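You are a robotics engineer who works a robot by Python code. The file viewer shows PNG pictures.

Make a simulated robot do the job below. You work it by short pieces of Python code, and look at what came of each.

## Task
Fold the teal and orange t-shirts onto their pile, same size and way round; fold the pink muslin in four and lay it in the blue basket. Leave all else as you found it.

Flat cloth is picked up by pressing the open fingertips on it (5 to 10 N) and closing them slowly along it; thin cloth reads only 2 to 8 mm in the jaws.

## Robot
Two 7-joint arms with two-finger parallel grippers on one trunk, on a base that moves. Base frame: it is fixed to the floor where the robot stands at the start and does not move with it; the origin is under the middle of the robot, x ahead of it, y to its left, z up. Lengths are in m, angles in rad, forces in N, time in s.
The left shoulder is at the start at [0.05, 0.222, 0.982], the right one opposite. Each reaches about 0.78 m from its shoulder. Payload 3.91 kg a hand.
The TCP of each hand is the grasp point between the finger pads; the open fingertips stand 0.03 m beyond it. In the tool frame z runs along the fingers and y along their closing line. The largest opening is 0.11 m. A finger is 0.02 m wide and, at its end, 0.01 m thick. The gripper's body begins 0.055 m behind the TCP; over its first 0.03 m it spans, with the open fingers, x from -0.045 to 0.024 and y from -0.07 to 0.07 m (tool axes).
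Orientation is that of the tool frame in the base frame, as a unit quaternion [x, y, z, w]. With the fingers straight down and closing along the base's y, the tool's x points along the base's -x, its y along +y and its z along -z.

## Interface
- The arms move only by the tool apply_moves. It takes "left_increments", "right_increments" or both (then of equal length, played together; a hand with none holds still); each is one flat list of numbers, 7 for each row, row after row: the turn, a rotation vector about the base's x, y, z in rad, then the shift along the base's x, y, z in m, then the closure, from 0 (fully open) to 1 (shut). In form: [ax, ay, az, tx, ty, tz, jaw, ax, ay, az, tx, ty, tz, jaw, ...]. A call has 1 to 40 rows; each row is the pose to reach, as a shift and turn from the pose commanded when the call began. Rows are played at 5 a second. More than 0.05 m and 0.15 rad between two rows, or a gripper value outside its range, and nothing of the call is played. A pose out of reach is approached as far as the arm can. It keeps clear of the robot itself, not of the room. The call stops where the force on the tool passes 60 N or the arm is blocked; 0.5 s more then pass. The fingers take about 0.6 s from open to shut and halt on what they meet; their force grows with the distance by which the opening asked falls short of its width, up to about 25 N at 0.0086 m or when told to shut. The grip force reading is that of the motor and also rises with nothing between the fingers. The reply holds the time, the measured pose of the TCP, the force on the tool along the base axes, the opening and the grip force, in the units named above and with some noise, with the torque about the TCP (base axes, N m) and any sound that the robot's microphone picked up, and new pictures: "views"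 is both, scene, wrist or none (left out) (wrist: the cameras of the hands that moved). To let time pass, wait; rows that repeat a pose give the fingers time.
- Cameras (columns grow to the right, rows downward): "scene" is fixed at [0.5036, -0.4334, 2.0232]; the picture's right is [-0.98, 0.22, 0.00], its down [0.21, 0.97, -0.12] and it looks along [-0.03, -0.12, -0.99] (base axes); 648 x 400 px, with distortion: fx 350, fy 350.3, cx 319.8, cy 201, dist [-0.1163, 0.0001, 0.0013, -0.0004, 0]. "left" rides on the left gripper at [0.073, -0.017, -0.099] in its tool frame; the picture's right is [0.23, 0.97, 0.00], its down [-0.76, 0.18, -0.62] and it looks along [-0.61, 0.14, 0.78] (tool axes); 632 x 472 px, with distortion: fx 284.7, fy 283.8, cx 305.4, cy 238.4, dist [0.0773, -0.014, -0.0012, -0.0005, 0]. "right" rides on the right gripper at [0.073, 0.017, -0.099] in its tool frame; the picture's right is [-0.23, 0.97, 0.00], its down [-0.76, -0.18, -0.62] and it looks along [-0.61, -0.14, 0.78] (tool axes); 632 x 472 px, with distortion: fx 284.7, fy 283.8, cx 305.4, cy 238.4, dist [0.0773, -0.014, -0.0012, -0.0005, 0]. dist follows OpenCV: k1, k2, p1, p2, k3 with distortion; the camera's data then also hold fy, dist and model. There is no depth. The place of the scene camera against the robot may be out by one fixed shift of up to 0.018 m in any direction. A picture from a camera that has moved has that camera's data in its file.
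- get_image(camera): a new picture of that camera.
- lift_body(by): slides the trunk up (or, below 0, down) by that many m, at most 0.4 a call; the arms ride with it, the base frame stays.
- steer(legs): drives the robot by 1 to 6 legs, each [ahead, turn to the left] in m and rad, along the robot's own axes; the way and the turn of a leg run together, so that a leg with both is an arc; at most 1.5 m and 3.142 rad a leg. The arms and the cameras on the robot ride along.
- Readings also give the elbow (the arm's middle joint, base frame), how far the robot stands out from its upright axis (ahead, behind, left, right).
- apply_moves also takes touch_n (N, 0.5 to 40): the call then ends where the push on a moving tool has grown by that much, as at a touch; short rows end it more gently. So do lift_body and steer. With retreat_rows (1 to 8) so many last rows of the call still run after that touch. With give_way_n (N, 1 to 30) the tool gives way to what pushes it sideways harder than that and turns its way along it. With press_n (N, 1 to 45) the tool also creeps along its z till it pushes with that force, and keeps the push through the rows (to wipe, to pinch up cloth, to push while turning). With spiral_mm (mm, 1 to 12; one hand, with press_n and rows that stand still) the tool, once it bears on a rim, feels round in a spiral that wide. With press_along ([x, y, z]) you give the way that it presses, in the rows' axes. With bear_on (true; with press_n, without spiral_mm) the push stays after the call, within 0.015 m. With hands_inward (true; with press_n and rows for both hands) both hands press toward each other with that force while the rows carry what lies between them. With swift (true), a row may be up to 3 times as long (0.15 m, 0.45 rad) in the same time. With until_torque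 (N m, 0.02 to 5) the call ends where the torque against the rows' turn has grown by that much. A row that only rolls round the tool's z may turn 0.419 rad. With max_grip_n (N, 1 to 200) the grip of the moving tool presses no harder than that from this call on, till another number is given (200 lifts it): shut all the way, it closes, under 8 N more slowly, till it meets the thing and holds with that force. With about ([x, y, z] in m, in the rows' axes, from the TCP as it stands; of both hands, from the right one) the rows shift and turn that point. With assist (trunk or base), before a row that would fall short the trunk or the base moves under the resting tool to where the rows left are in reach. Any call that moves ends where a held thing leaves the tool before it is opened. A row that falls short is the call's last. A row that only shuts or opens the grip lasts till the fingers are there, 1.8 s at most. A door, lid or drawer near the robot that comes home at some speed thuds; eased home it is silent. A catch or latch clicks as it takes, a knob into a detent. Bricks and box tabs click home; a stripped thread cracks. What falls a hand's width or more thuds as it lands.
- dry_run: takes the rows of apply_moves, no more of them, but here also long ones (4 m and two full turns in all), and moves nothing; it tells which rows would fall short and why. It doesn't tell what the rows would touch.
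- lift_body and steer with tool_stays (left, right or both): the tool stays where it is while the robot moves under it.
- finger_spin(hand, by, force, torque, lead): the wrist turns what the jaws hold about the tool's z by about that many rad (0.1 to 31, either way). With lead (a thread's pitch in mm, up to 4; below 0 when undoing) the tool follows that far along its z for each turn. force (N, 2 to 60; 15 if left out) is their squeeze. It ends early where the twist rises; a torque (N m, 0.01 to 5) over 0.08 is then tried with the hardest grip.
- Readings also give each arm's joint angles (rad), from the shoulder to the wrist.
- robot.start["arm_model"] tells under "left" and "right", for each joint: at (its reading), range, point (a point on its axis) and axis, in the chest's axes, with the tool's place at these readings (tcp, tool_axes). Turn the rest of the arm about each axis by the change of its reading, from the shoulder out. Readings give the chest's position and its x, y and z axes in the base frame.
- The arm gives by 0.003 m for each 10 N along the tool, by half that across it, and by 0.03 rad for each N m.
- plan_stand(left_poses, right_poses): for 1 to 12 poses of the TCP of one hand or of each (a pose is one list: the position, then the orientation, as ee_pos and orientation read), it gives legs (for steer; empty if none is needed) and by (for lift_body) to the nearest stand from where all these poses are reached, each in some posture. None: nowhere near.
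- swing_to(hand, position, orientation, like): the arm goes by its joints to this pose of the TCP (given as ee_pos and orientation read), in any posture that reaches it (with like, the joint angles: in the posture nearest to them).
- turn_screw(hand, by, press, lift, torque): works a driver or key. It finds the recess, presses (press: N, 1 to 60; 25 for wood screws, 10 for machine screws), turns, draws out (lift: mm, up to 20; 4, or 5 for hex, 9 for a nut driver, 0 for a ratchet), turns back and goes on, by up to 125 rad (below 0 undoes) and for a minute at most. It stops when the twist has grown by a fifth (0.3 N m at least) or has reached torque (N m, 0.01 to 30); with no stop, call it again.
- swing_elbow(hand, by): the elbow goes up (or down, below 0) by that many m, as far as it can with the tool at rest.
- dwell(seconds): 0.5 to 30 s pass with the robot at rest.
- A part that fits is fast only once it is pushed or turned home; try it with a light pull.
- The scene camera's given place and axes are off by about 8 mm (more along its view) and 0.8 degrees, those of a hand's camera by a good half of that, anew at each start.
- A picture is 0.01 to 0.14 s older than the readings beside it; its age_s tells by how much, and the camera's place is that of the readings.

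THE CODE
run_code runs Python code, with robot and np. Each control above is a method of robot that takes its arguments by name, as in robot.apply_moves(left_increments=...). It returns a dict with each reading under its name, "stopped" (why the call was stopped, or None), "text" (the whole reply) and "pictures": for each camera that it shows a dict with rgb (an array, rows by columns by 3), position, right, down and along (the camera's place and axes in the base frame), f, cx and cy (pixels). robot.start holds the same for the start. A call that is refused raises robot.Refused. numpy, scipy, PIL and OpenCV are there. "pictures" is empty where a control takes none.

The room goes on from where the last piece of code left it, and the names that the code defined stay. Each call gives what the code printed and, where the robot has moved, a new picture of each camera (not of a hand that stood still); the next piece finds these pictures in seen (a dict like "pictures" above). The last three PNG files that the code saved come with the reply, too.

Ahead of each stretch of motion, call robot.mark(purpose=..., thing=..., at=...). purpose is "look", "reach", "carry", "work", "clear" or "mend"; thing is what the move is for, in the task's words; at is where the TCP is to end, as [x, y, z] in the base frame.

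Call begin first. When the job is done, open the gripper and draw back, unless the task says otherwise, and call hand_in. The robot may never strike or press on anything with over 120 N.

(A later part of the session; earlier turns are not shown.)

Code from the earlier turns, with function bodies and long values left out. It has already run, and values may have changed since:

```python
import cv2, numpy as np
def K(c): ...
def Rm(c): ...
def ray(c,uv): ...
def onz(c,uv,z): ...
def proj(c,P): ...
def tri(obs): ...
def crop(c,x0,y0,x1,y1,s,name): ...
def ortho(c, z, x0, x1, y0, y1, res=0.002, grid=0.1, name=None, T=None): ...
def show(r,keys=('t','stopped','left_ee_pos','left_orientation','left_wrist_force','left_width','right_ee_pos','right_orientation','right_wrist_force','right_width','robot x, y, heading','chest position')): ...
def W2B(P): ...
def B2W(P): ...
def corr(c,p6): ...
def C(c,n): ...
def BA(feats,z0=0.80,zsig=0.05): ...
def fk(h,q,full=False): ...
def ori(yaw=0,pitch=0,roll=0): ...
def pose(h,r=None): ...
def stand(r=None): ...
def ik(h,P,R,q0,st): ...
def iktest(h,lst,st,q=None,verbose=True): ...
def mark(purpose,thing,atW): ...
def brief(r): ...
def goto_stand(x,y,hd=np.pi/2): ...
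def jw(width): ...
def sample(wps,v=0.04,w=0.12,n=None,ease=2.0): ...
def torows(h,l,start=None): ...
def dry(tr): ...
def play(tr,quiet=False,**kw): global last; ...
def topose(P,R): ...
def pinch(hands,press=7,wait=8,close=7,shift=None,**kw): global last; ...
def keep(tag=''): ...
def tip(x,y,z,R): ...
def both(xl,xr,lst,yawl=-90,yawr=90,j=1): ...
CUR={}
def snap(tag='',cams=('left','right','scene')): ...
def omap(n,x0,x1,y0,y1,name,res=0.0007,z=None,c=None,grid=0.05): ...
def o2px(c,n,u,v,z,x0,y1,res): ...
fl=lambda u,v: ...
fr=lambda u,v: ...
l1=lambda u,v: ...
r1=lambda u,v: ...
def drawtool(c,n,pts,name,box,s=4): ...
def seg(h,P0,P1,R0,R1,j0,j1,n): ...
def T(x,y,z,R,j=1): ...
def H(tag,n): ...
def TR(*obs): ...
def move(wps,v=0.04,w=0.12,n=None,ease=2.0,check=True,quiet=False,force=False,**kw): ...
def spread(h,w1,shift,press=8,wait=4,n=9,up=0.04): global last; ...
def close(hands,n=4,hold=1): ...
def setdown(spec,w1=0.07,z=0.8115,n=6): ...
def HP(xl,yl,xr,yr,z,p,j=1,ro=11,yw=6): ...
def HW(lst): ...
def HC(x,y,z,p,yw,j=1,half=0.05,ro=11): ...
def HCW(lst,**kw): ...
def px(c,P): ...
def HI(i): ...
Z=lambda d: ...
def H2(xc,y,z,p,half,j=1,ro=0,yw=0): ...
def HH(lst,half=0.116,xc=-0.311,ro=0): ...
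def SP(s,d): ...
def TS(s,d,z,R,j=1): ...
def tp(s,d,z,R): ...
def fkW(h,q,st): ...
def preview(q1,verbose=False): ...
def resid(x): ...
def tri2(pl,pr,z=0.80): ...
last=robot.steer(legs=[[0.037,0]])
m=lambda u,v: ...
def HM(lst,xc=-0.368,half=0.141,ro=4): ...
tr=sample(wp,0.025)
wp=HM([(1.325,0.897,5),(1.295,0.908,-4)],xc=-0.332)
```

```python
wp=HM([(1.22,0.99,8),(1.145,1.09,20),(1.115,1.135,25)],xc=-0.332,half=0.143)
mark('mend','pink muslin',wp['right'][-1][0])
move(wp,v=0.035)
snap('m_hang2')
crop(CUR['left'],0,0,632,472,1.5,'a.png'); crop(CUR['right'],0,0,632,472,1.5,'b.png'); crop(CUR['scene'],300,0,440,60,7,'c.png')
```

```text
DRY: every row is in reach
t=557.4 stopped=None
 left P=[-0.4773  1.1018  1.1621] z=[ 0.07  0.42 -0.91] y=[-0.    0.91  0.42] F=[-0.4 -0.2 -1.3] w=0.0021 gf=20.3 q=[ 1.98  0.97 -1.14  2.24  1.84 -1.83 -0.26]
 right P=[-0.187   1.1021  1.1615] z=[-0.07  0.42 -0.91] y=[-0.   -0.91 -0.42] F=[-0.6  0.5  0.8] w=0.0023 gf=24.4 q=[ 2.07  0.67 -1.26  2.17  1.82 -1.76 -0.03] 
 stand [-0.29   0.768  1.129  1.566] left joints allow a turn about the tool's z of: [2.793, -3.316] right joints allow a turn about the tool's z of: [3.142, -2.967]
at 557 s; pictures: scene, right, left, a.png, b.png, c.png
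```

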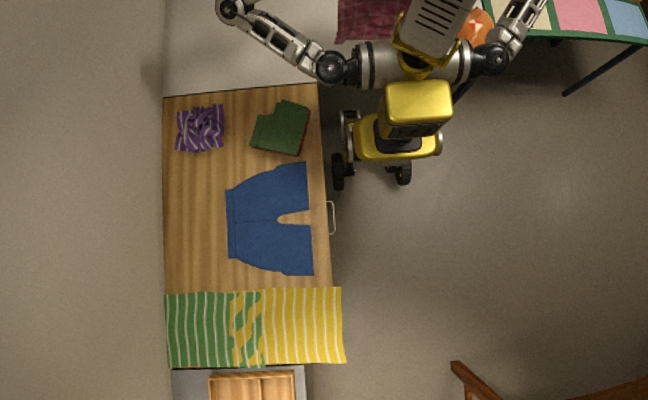

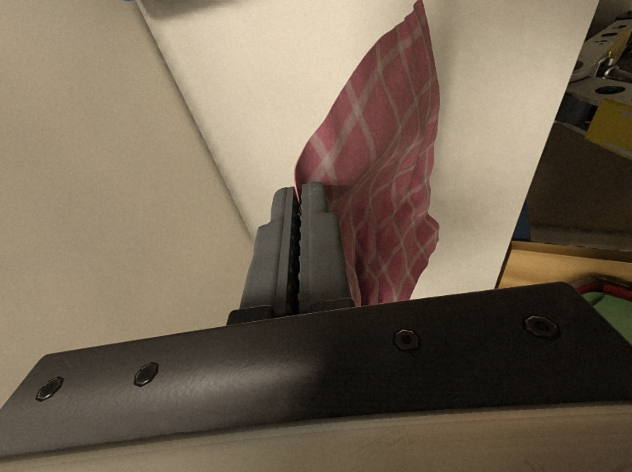

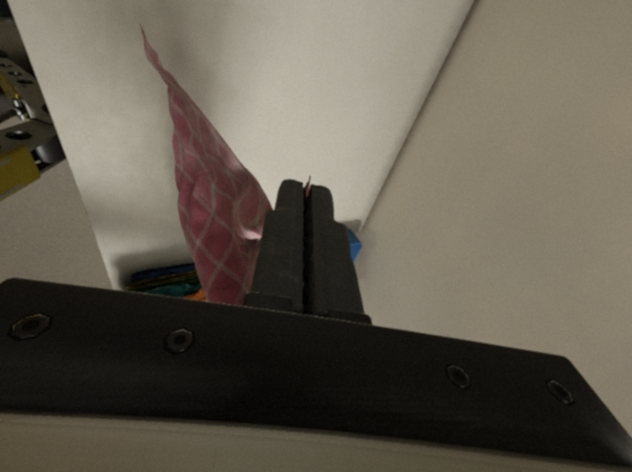

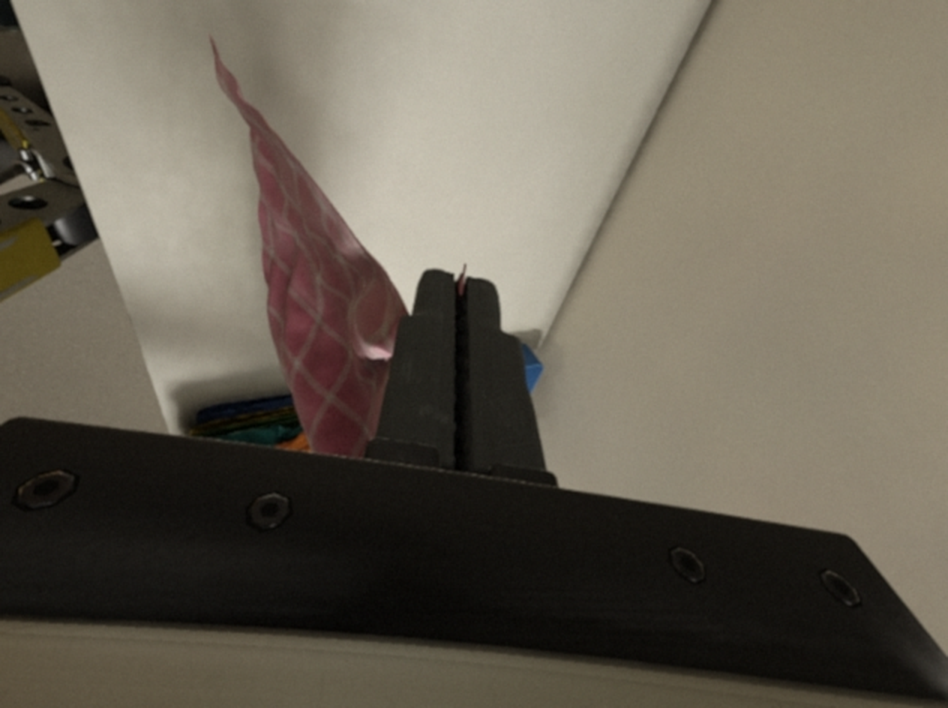

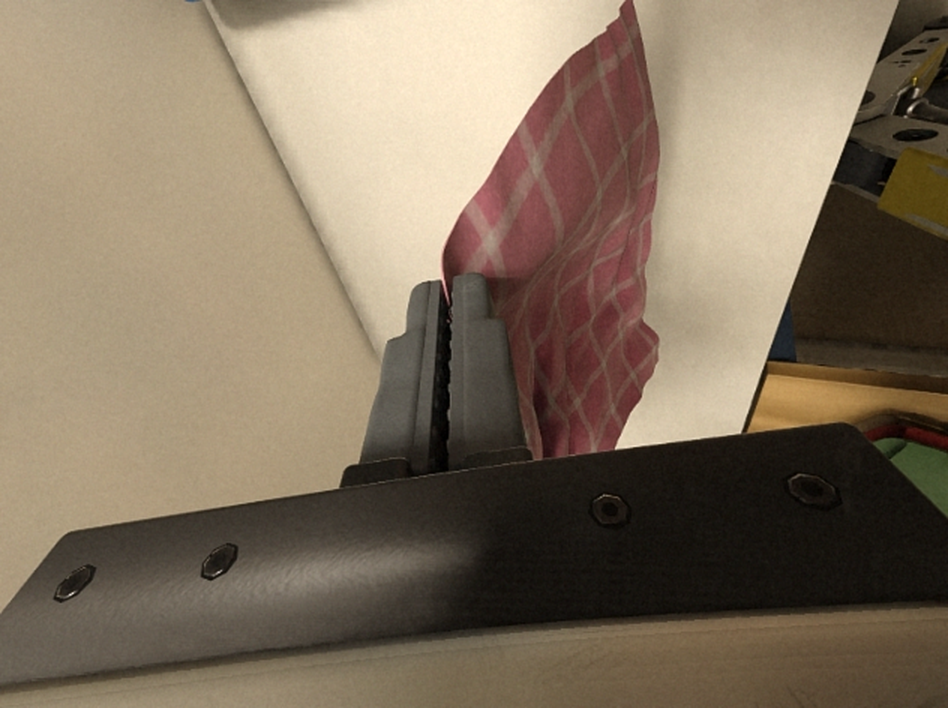

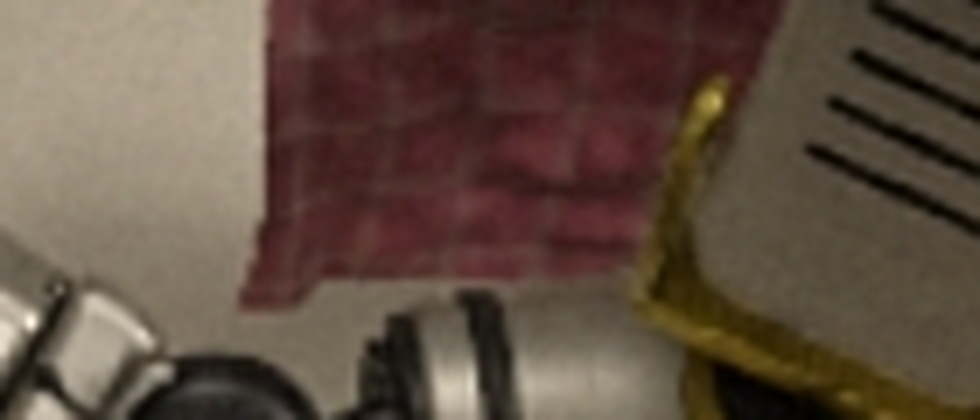

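```python
snap('m_hang2b')
crop(CUR['right'],360,0,460,160,6,'a.png'); crop(CUR['left'],120,10,260,310,3.2,'b.png')
TR((CUR['left'],(140,24)),(CUR['right'],(439,226)))
for z in (0.80,0.82,0.84):
    print(z,[px(CUR['right'],np.array([x,1.105,z])).round() for x in (-0.17,-0.25,-0.33)], px(CUR['left'],np.array([-0.17,1.105,z])).round())
```

```text
[-0.4715  1.0592  0.8288] [[1.6, 0.4], [0.9, 0.1]]
0.8 [array([424.,   5.]), array([420.,  84.]), array([417., 141.])] [196. 222.]
0.82 [array([421.,   9.]), array([417.,  90.]), array([415., 148.])] [197. 228.]
0.84 [array([418.,  14.]), array([414.,  96.]), array([412., 155.])] [199. 236.]
at 560 s; pictures: a.png, b.png
```

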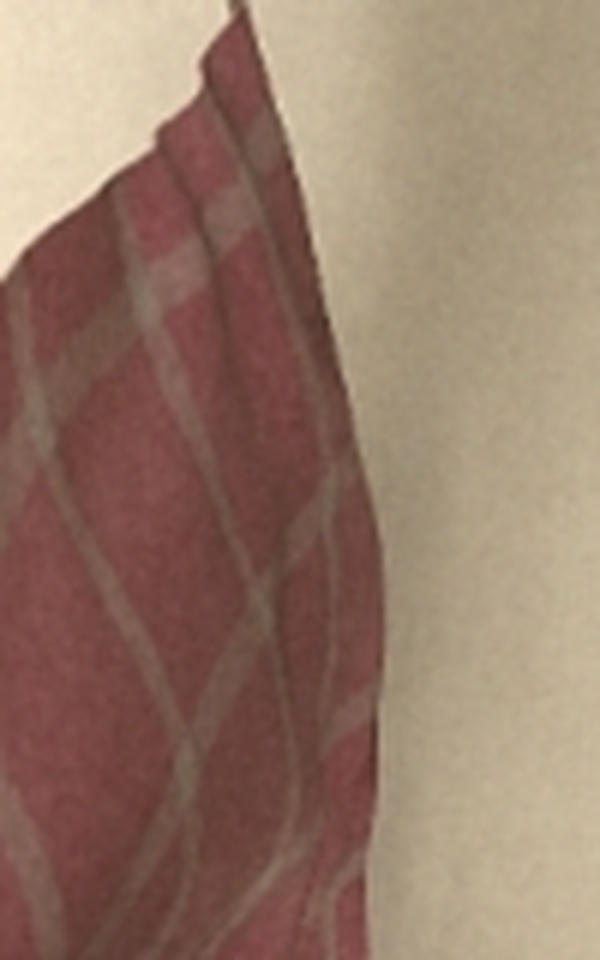

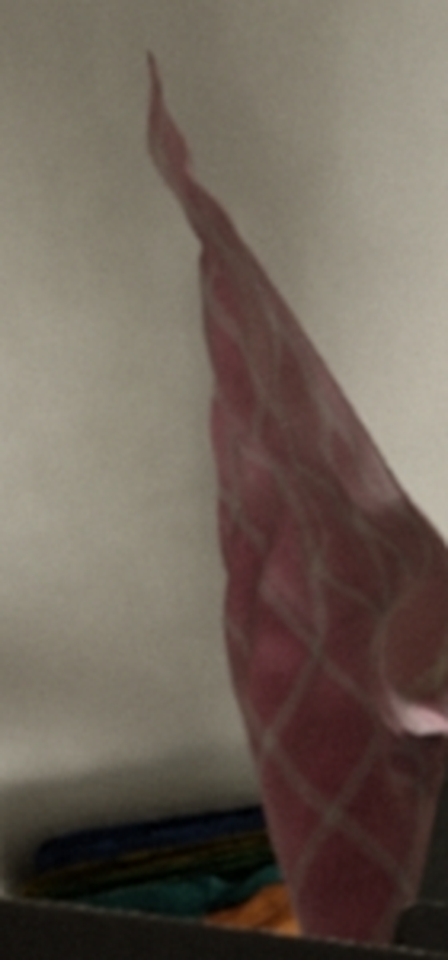

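```python
wp=HM([(1.128,1.114,24),(1.175,1.085,22),(1.24,1.04,20),(1.32,0.97,18),(1.405,0.888,17)],xc=-0.330,half=0.143)
mark('work','pink muslin',wp['right'][-1][0])
move(wp,v=0.025)
snap('m_lay3')
omap('left',-0.6,-0.1,1.05,1.45,'a.png',0.0006); omap('right',-0.6,-0.1,1.05,1.45,'b.png',0.0006); omap('scene',-0.6,-0.1,1.0,1.4,'c.png',0.0006)
```

```text
DRY: every row is in reach
t=563.7 stopped=None
 left P=[-0.4747  1.3964  0.916 ] z=[ 0.07  0.3  -0.95] y=[0.   0.95 0.3 ] F=[ 0.7 -0.5 -0.1] w=0.0021 gf=19.8 q=[ 1.47  0.48 -1.48  1.08  1.35 -1.27 -0.97]
 right P=[-0.1854  1.3966  0.9164] z=[-0.07  0.3  -0.95] y=[ 0.   -0.95 -0.3 ] F=[-0.7 -0.9  1.2] w=0.0023 gf=25.5 q=[ 1.5   0.3  -1.55  1.    1.37 -1.26 -0.85] 
 stand [-0.29   0.768  1.129  1.566] left joints allow a turn about the tool's z of: [1.92, -4.014] right joints allow a turn about the tool's z of: [3.84, -2.094]
at 564 s; pictures: scene, right, left, a.png, b.png, c.png
```

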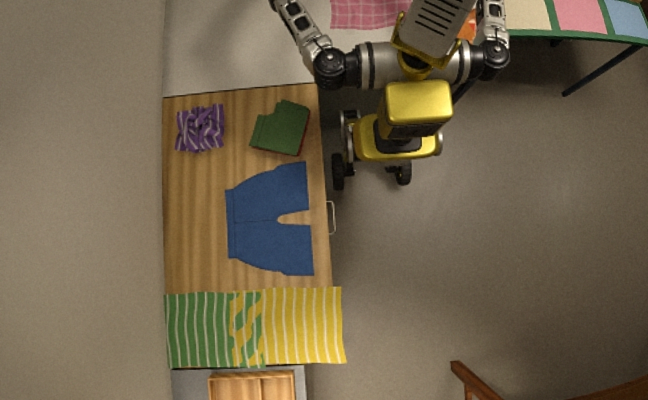

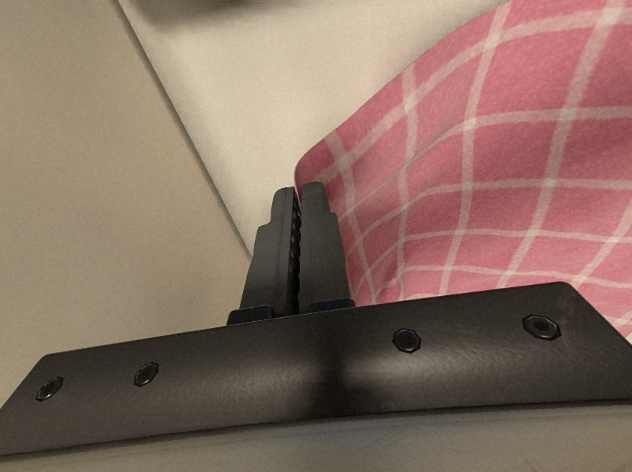

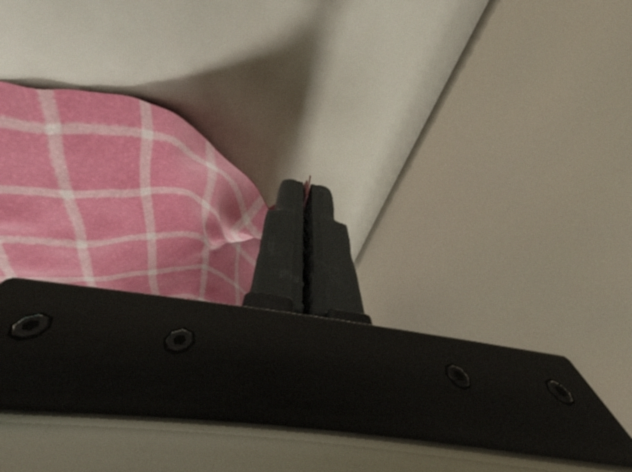

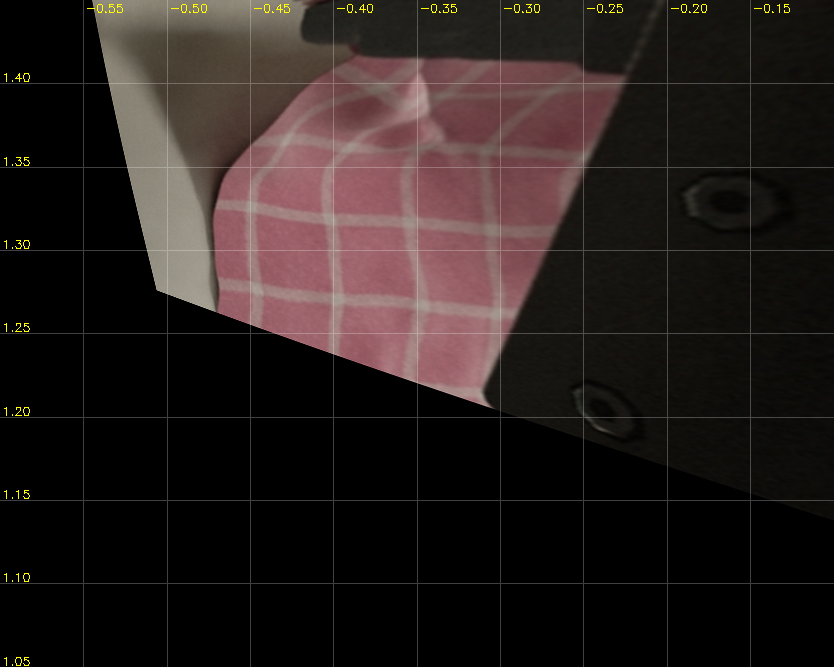

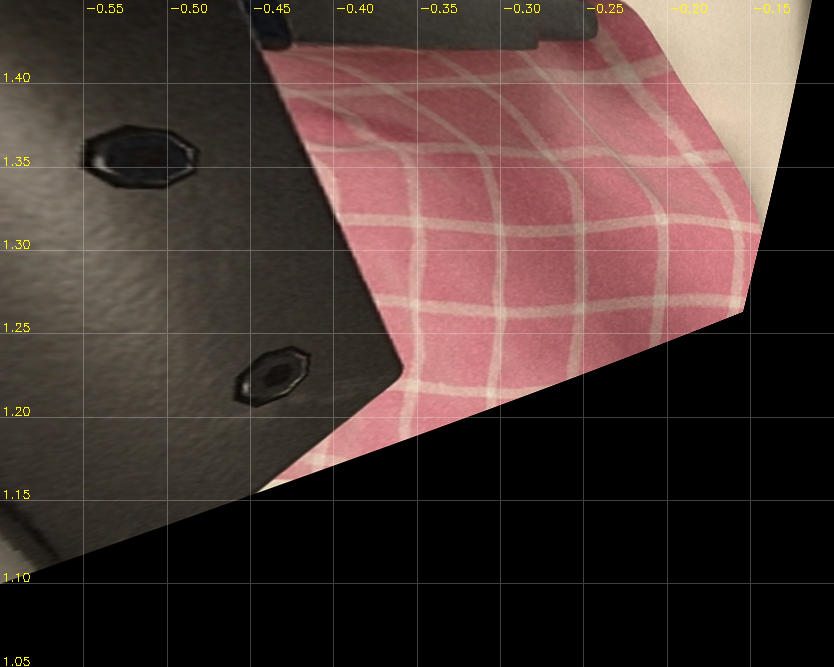

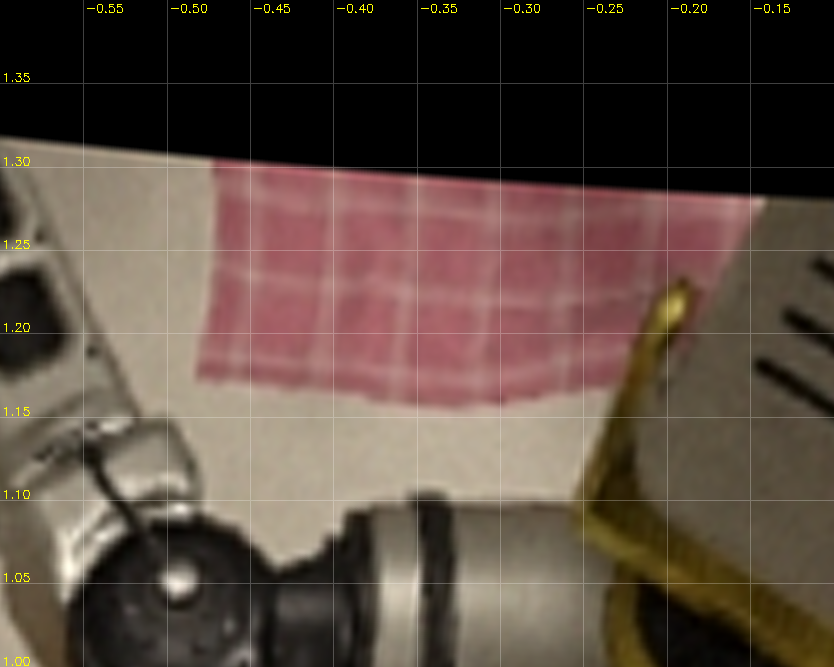

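```python
wp=HM([(1.38,0.908,8),(1.335,0.922,-4)],xc=-0.325,half=0.146)
mark('work','pink muslin',wp['right'][-1][0])
move(wp,v=0.02,w=0.1)
snap('m_lay4')
omap('left',-0.55,-0.1,1.1,1.42,'a.png',0.0005); omap('right',-0.55,-0.1,1.1,1.42,'b.png',0.0005); crop(CUR['right'],200,0,632,320,2.2,'c.png')
```

```text
DRY: every row is in reach
t=565.4 stopped=None
 left P=[-0.4735  1.3371  0.9527] z=[ 0.07 -0.07 -1.  ] y=[-0.    1.   -0.07] F=[1.2 1.7 0. ] w=0.0021 gf=19.8 q=[ 1.53  0.44 -1.43  1.    1.57 -1.68 -1.  ]
 right P=[-0.176   1.3368  0.9525] z=[-0.07 -0.07 -1.  ] y=[ 0.   -1.    0.07] F=[-1.4  0.3  0.8] w=0.0023 gf=24.3 q=[ 1.57  0.28 -1.51  0.94  1.63 -1.63 -0.91] 
 stand [-0.29   0.768  1.128  1.566] left joints allow a turn about the tool's z of: [1.92, -4.014] right joints allow a turn about the tool's z of: [3.84, -2.094]
at 565 s; pictures: scene, right, left, a.png, b.png, c.png
```

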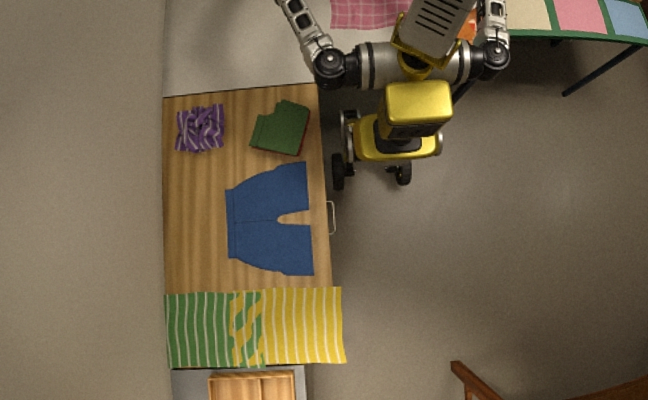

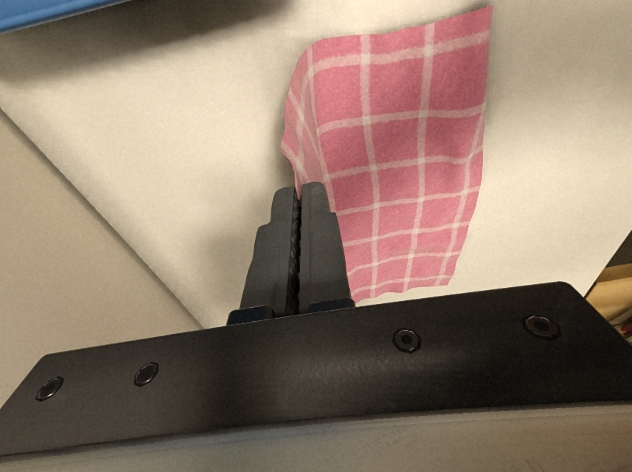

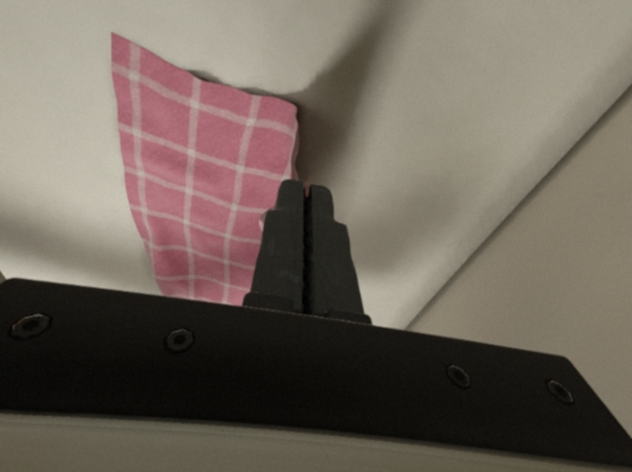

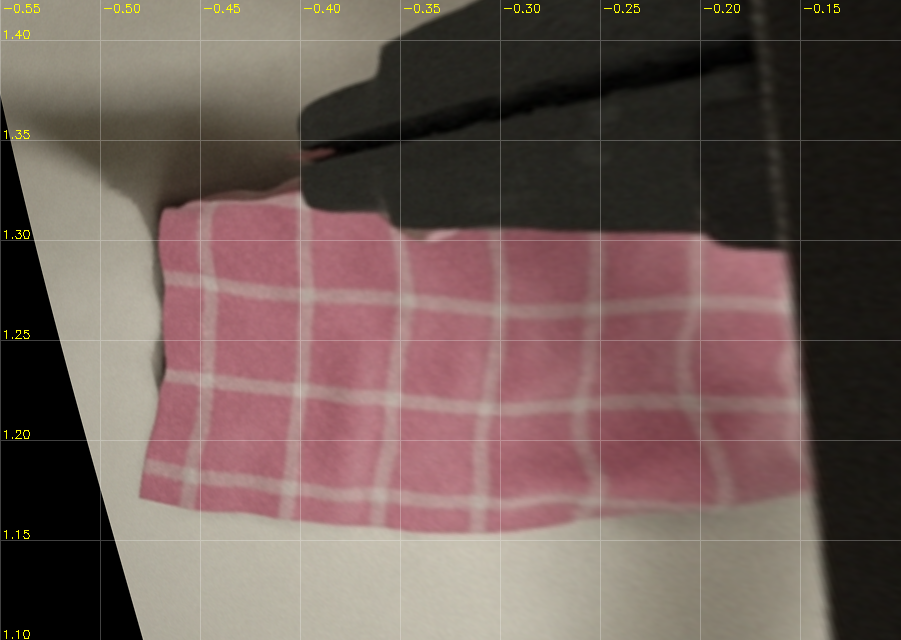

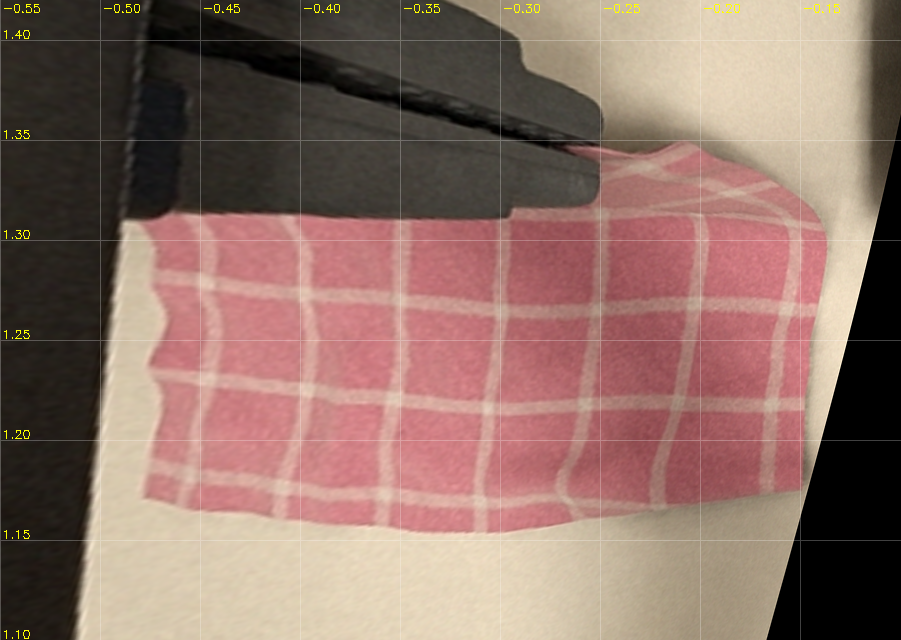

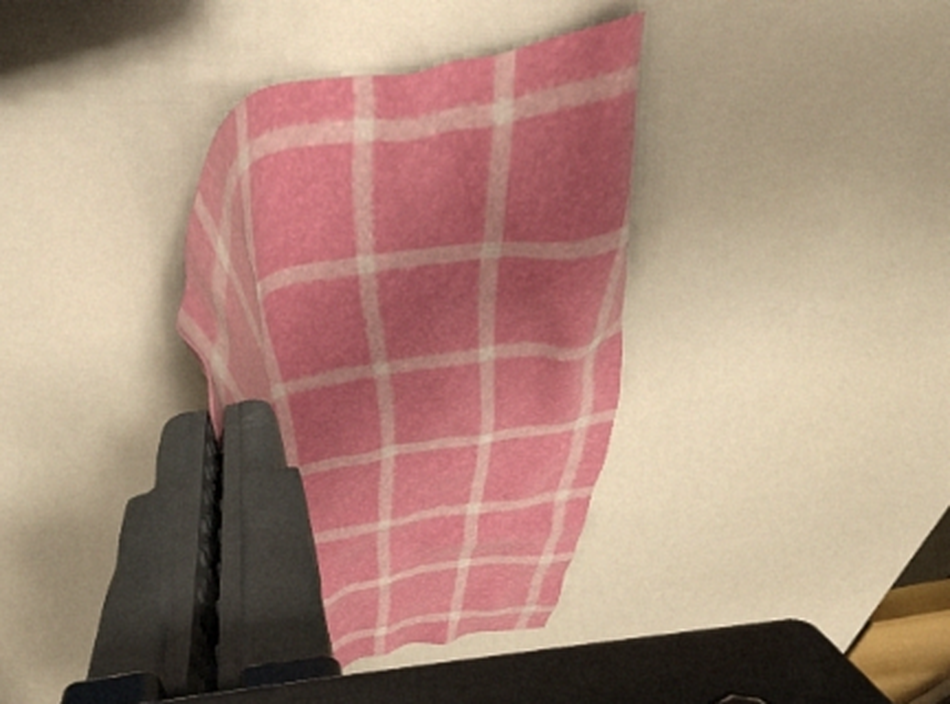

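```python
wp=HM([(1.285,0.912,3),(1.238,0.882,12),(1.205,0.84,20),(1.187,0.798,25)],xc=-0.322,half=0.146)
mark('work','pink muslin',wp['right'][-1][0])
move(wp,v=0.02,w=0.1)
snap('m_f1')
omap('left',-0.55,-0.3,1.1,1.38,'a.png',0.0004); omap('right',-0.35,-0.1,1.1,1.38,'b.png',0.0004); omap('scene',-0.55,-0.1,1.05,1.35,'c.png',0.0005)
```

```text
DRY: every row is in reach
t=568.5 stopped=None
 left P=[-0.4699  1.1747  0.8245] z=[ 0.07  0.42 -0.9 ] y=[0.   0.91 0.42] F=[0.  0.  1.2] w=0.0021 gf=19.8 q=[ 1.17  0.96 -1.62  2.17  0.75 -1.22 -0.22]
 right P=[-0.1743  1.1743  0.8248] z=[-0.07  0.42 -0.9 ] y=[-0.   -0.91 -0.42] F=[-0.2  1.5  2.3] w=0.0023 gf=24.8 q=[ 1.29  0.73 -1.76  2.13  0.75 -1.28 -0.02] 
 stand [-0.29   0.768  1.128  1.566] left joints allow a turn about the tool's z of: [3.316, -4.538] right joints allow a turn about the tool's z of: [4.189, -3.491]
at 569 s; pictures: scene, right, left, a.png, b.png, c.png
```

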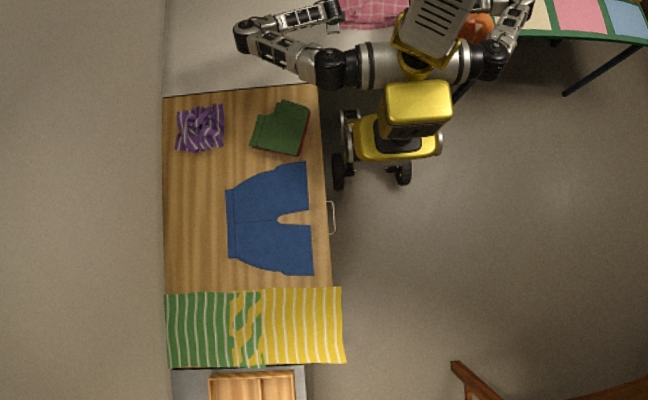

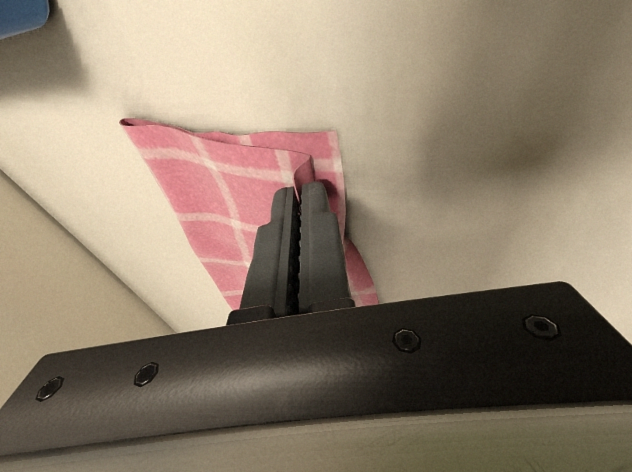

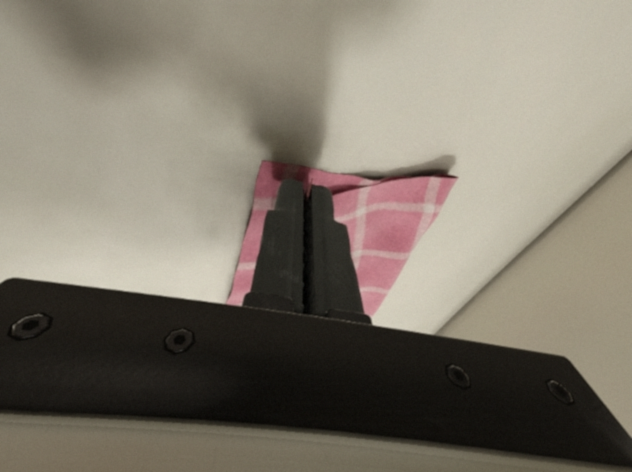

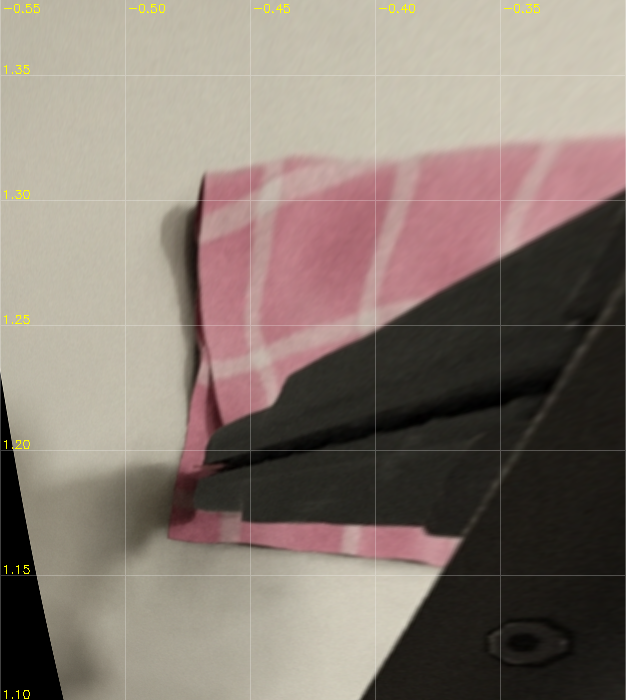

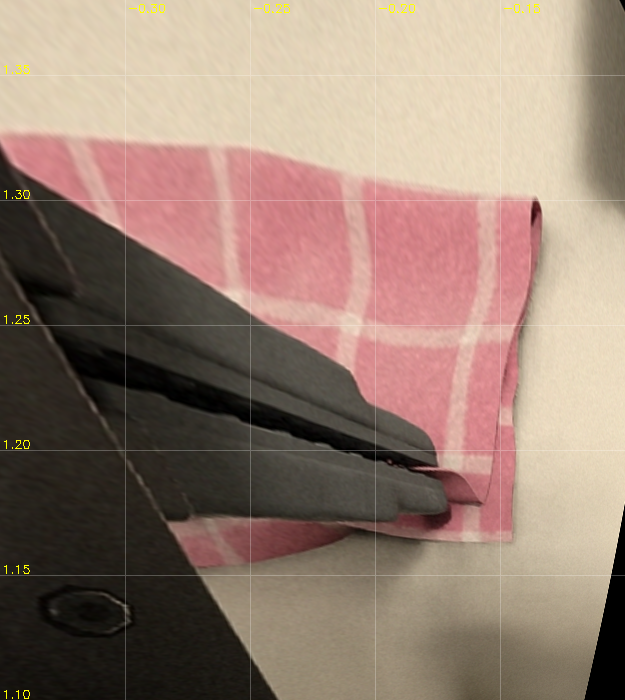

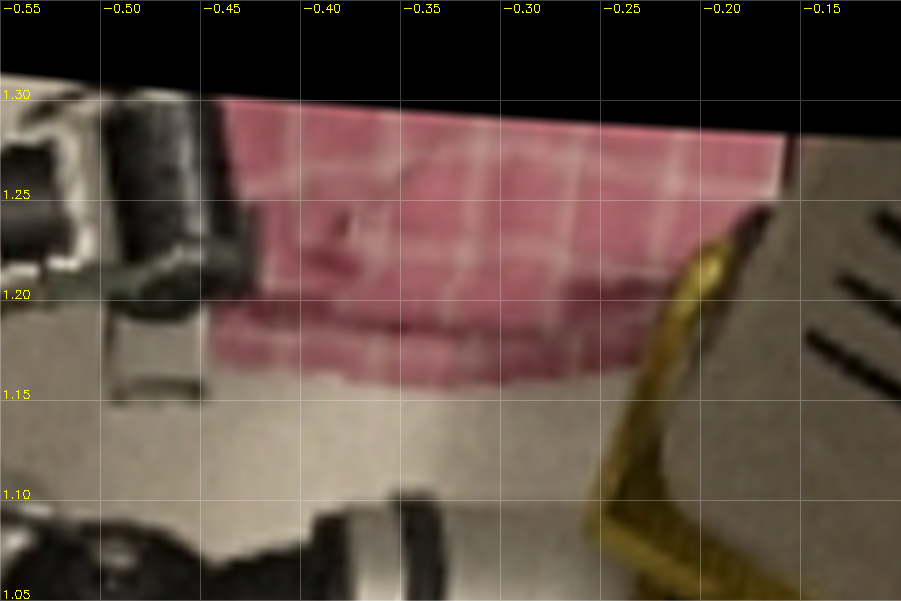

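```python
wp=HM([(1.180,0.797,25,1.0),(1.168,0.797,25,jw(0.02)),(1.148,0.799,23,jw(0.028)),(1.145,0.84,15,jw(0.034)),(1.19,0.92,3,jw(0.05))],xc=-0.322,half=0.146)
mark('clear','pink muslin',wp['right'][-1][0])
tr=sample({h:wp[h][:3] for h in wp},v=0.008,ease=0.5)
tr2={}
for h in tr:
    a=tr[h][-1]; b=wp[h][3]; c=wp[h][4]
    tr[h]=tr[h]+seg(h,a[0],b[0],a[1],b[1],a[2],b[2],3)+seg(h,b[0],c[0],b[1],c[1],b[2],c[2],4)
r=dry(tr); print(len(tr['left']))
play(tr)
snap('m_f1r')
omap('left',-0.55,-0.1,1.1,1.38,'a.png',0.0005); omap('right',-0.55,-0.1,1.1,1.38,'b.png',0.0005); omap('scene',-0.55,-0.1,1.05,1.35,'c.png',0.0005)
```

```text
DRY: every row is in reach
13
t=571.7 stopped=None
 left P=[-0.4702  1.1886  0.9498] z=[ 0.08  0.05 -1.  ] y=[-0.    1.    0.05] F=[ 0.8 -0.6 -0.8] w=0.0504 gf=0.2 q=[ 1.5   0.87 -1.45  1.95  1.54 -1.56 -0.5 ]
 right P=[-0.1742  1.1885  0.9501] z=[-0.07  0.05 -1.  ] y=[ 0.   -1.   -0.05] F=[ 2.  -0.7  0.6] w=0.0498 gf=0.0 q=[ 1.57  0.68 -1.53  1.9   1.56 -1.52 -0.35] 
 stand [-0.29   0.768  1.129  1.566] left joints allow a turn about the tool's z of: [2.443, -3.491] right joints allow a turn about the tool's z of: [3.316, -2.618]
at 572 s; pictures: scene, right, left, a.png, b.png, c.png
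```

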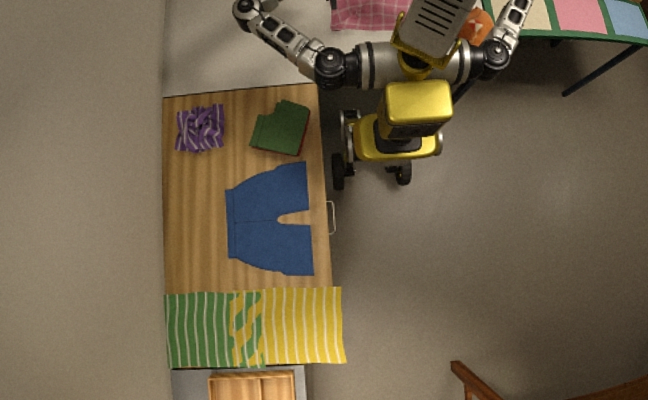

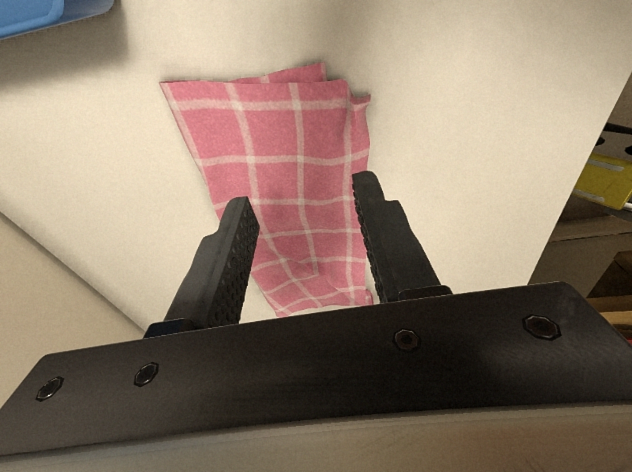

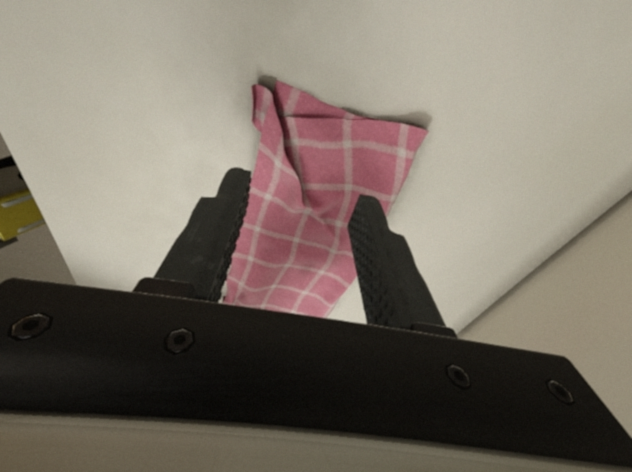

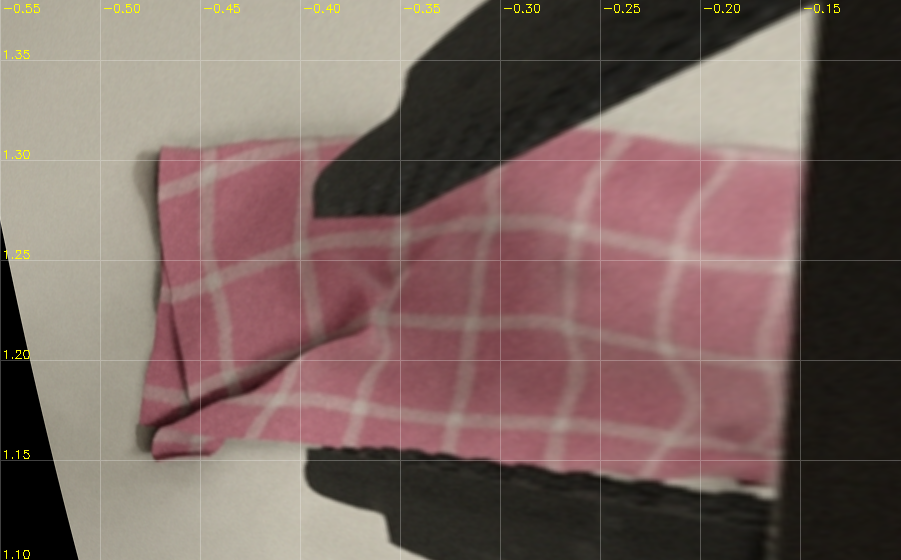

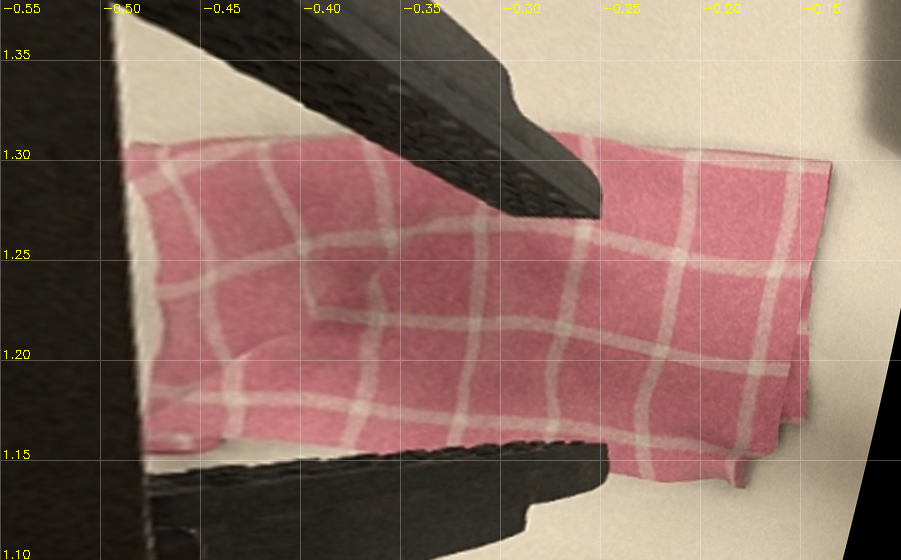

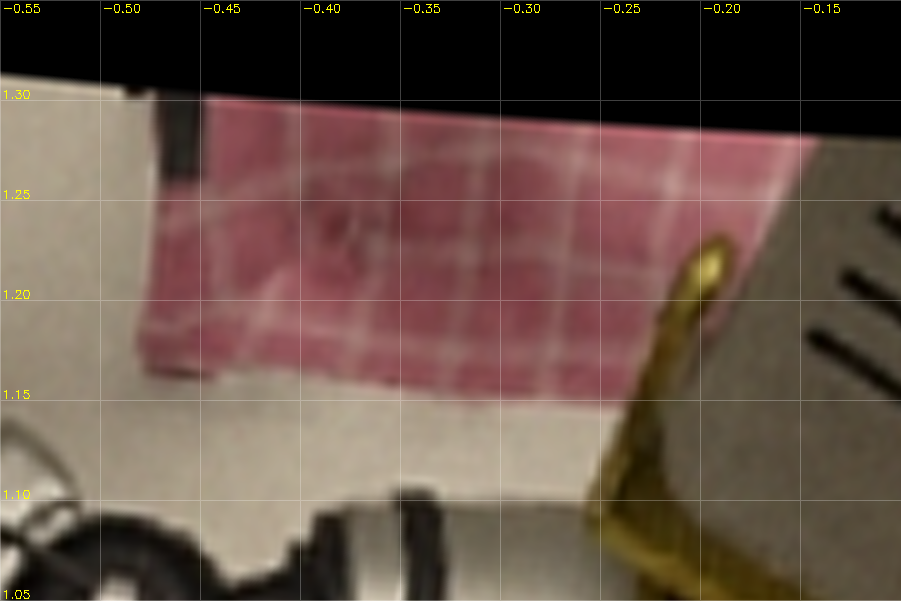

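```python
crop(CUR['left'],230,60,450,260,4.2,'a.png'); crop(CUR['right'],150,40,400,200,4,'b.png')
```

```text
at 572 s; pictures: a.png, b.png
```

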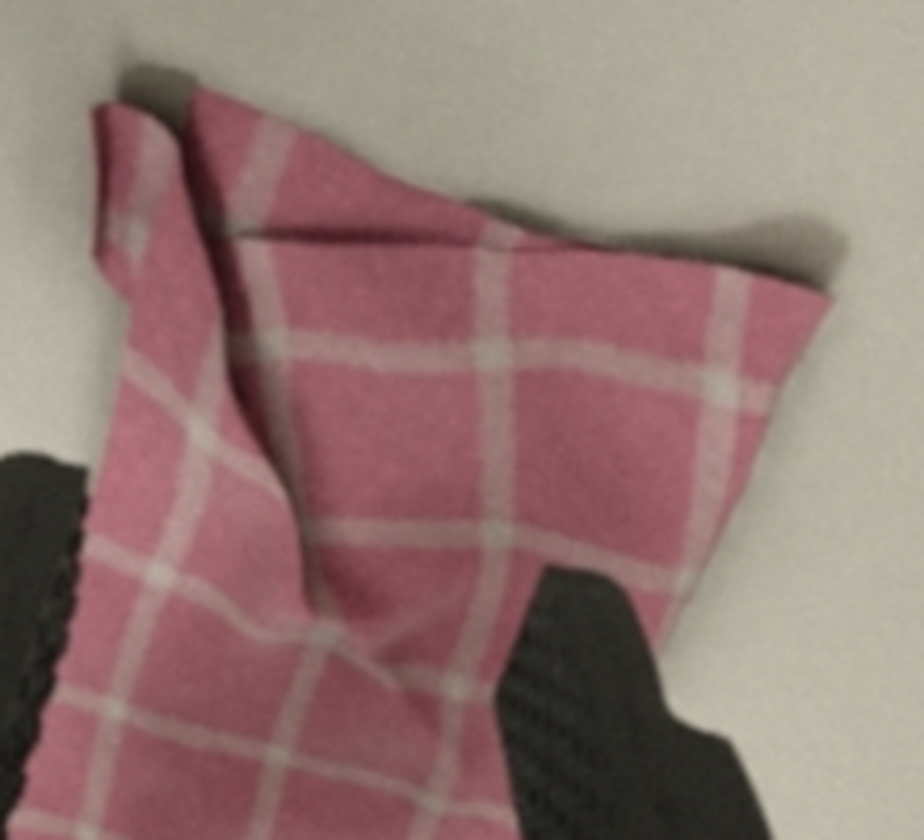

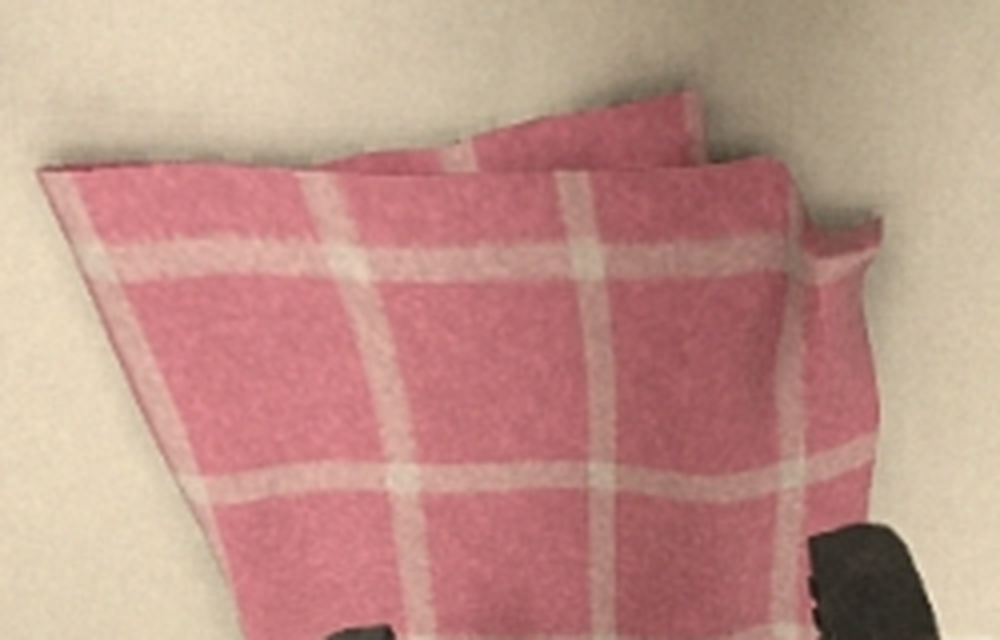

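```python
crop(H('m_f1r','right'),0,0,200,120,5,'a.png'); crop(H('m_f1','right'),0,0,200,120,5,'b.png'); crop(H('m_lay4','right'),0,0,320,120,3.1,'c.png')
for tag in ('m_f1r','m_f1','m_lay4'):
    c=H(tag,'right'); print(tag,B2W(c['position']).round(3),[px(c,np.array(p)).round() for p in [(-0.09,1.295,0.85),(-0.09,1.40,0.85),(-0.09,1.52,0.85),(-0.08,1.305,0.783)]])
```

```text
m_f1r [-0.094  1.163  1.041] [array([67., 20.]), array([-94.,  64.]), array([-240.,  108.]), array([104.,  -9.])]
m_f1 [-0.094  1.115  0.899] [array([-112.,   65.]), array([-180.,   91.]), array([-219.,  106.]), array([38., -1.])]
m_lay4 [-0.096  1.321  1.045] [array([322., -65.]), array([113.,   2.]), array([-110.,   63.]), array([289., -74.])]
at 572 s; pictures: a.png, b.png, c.png
```

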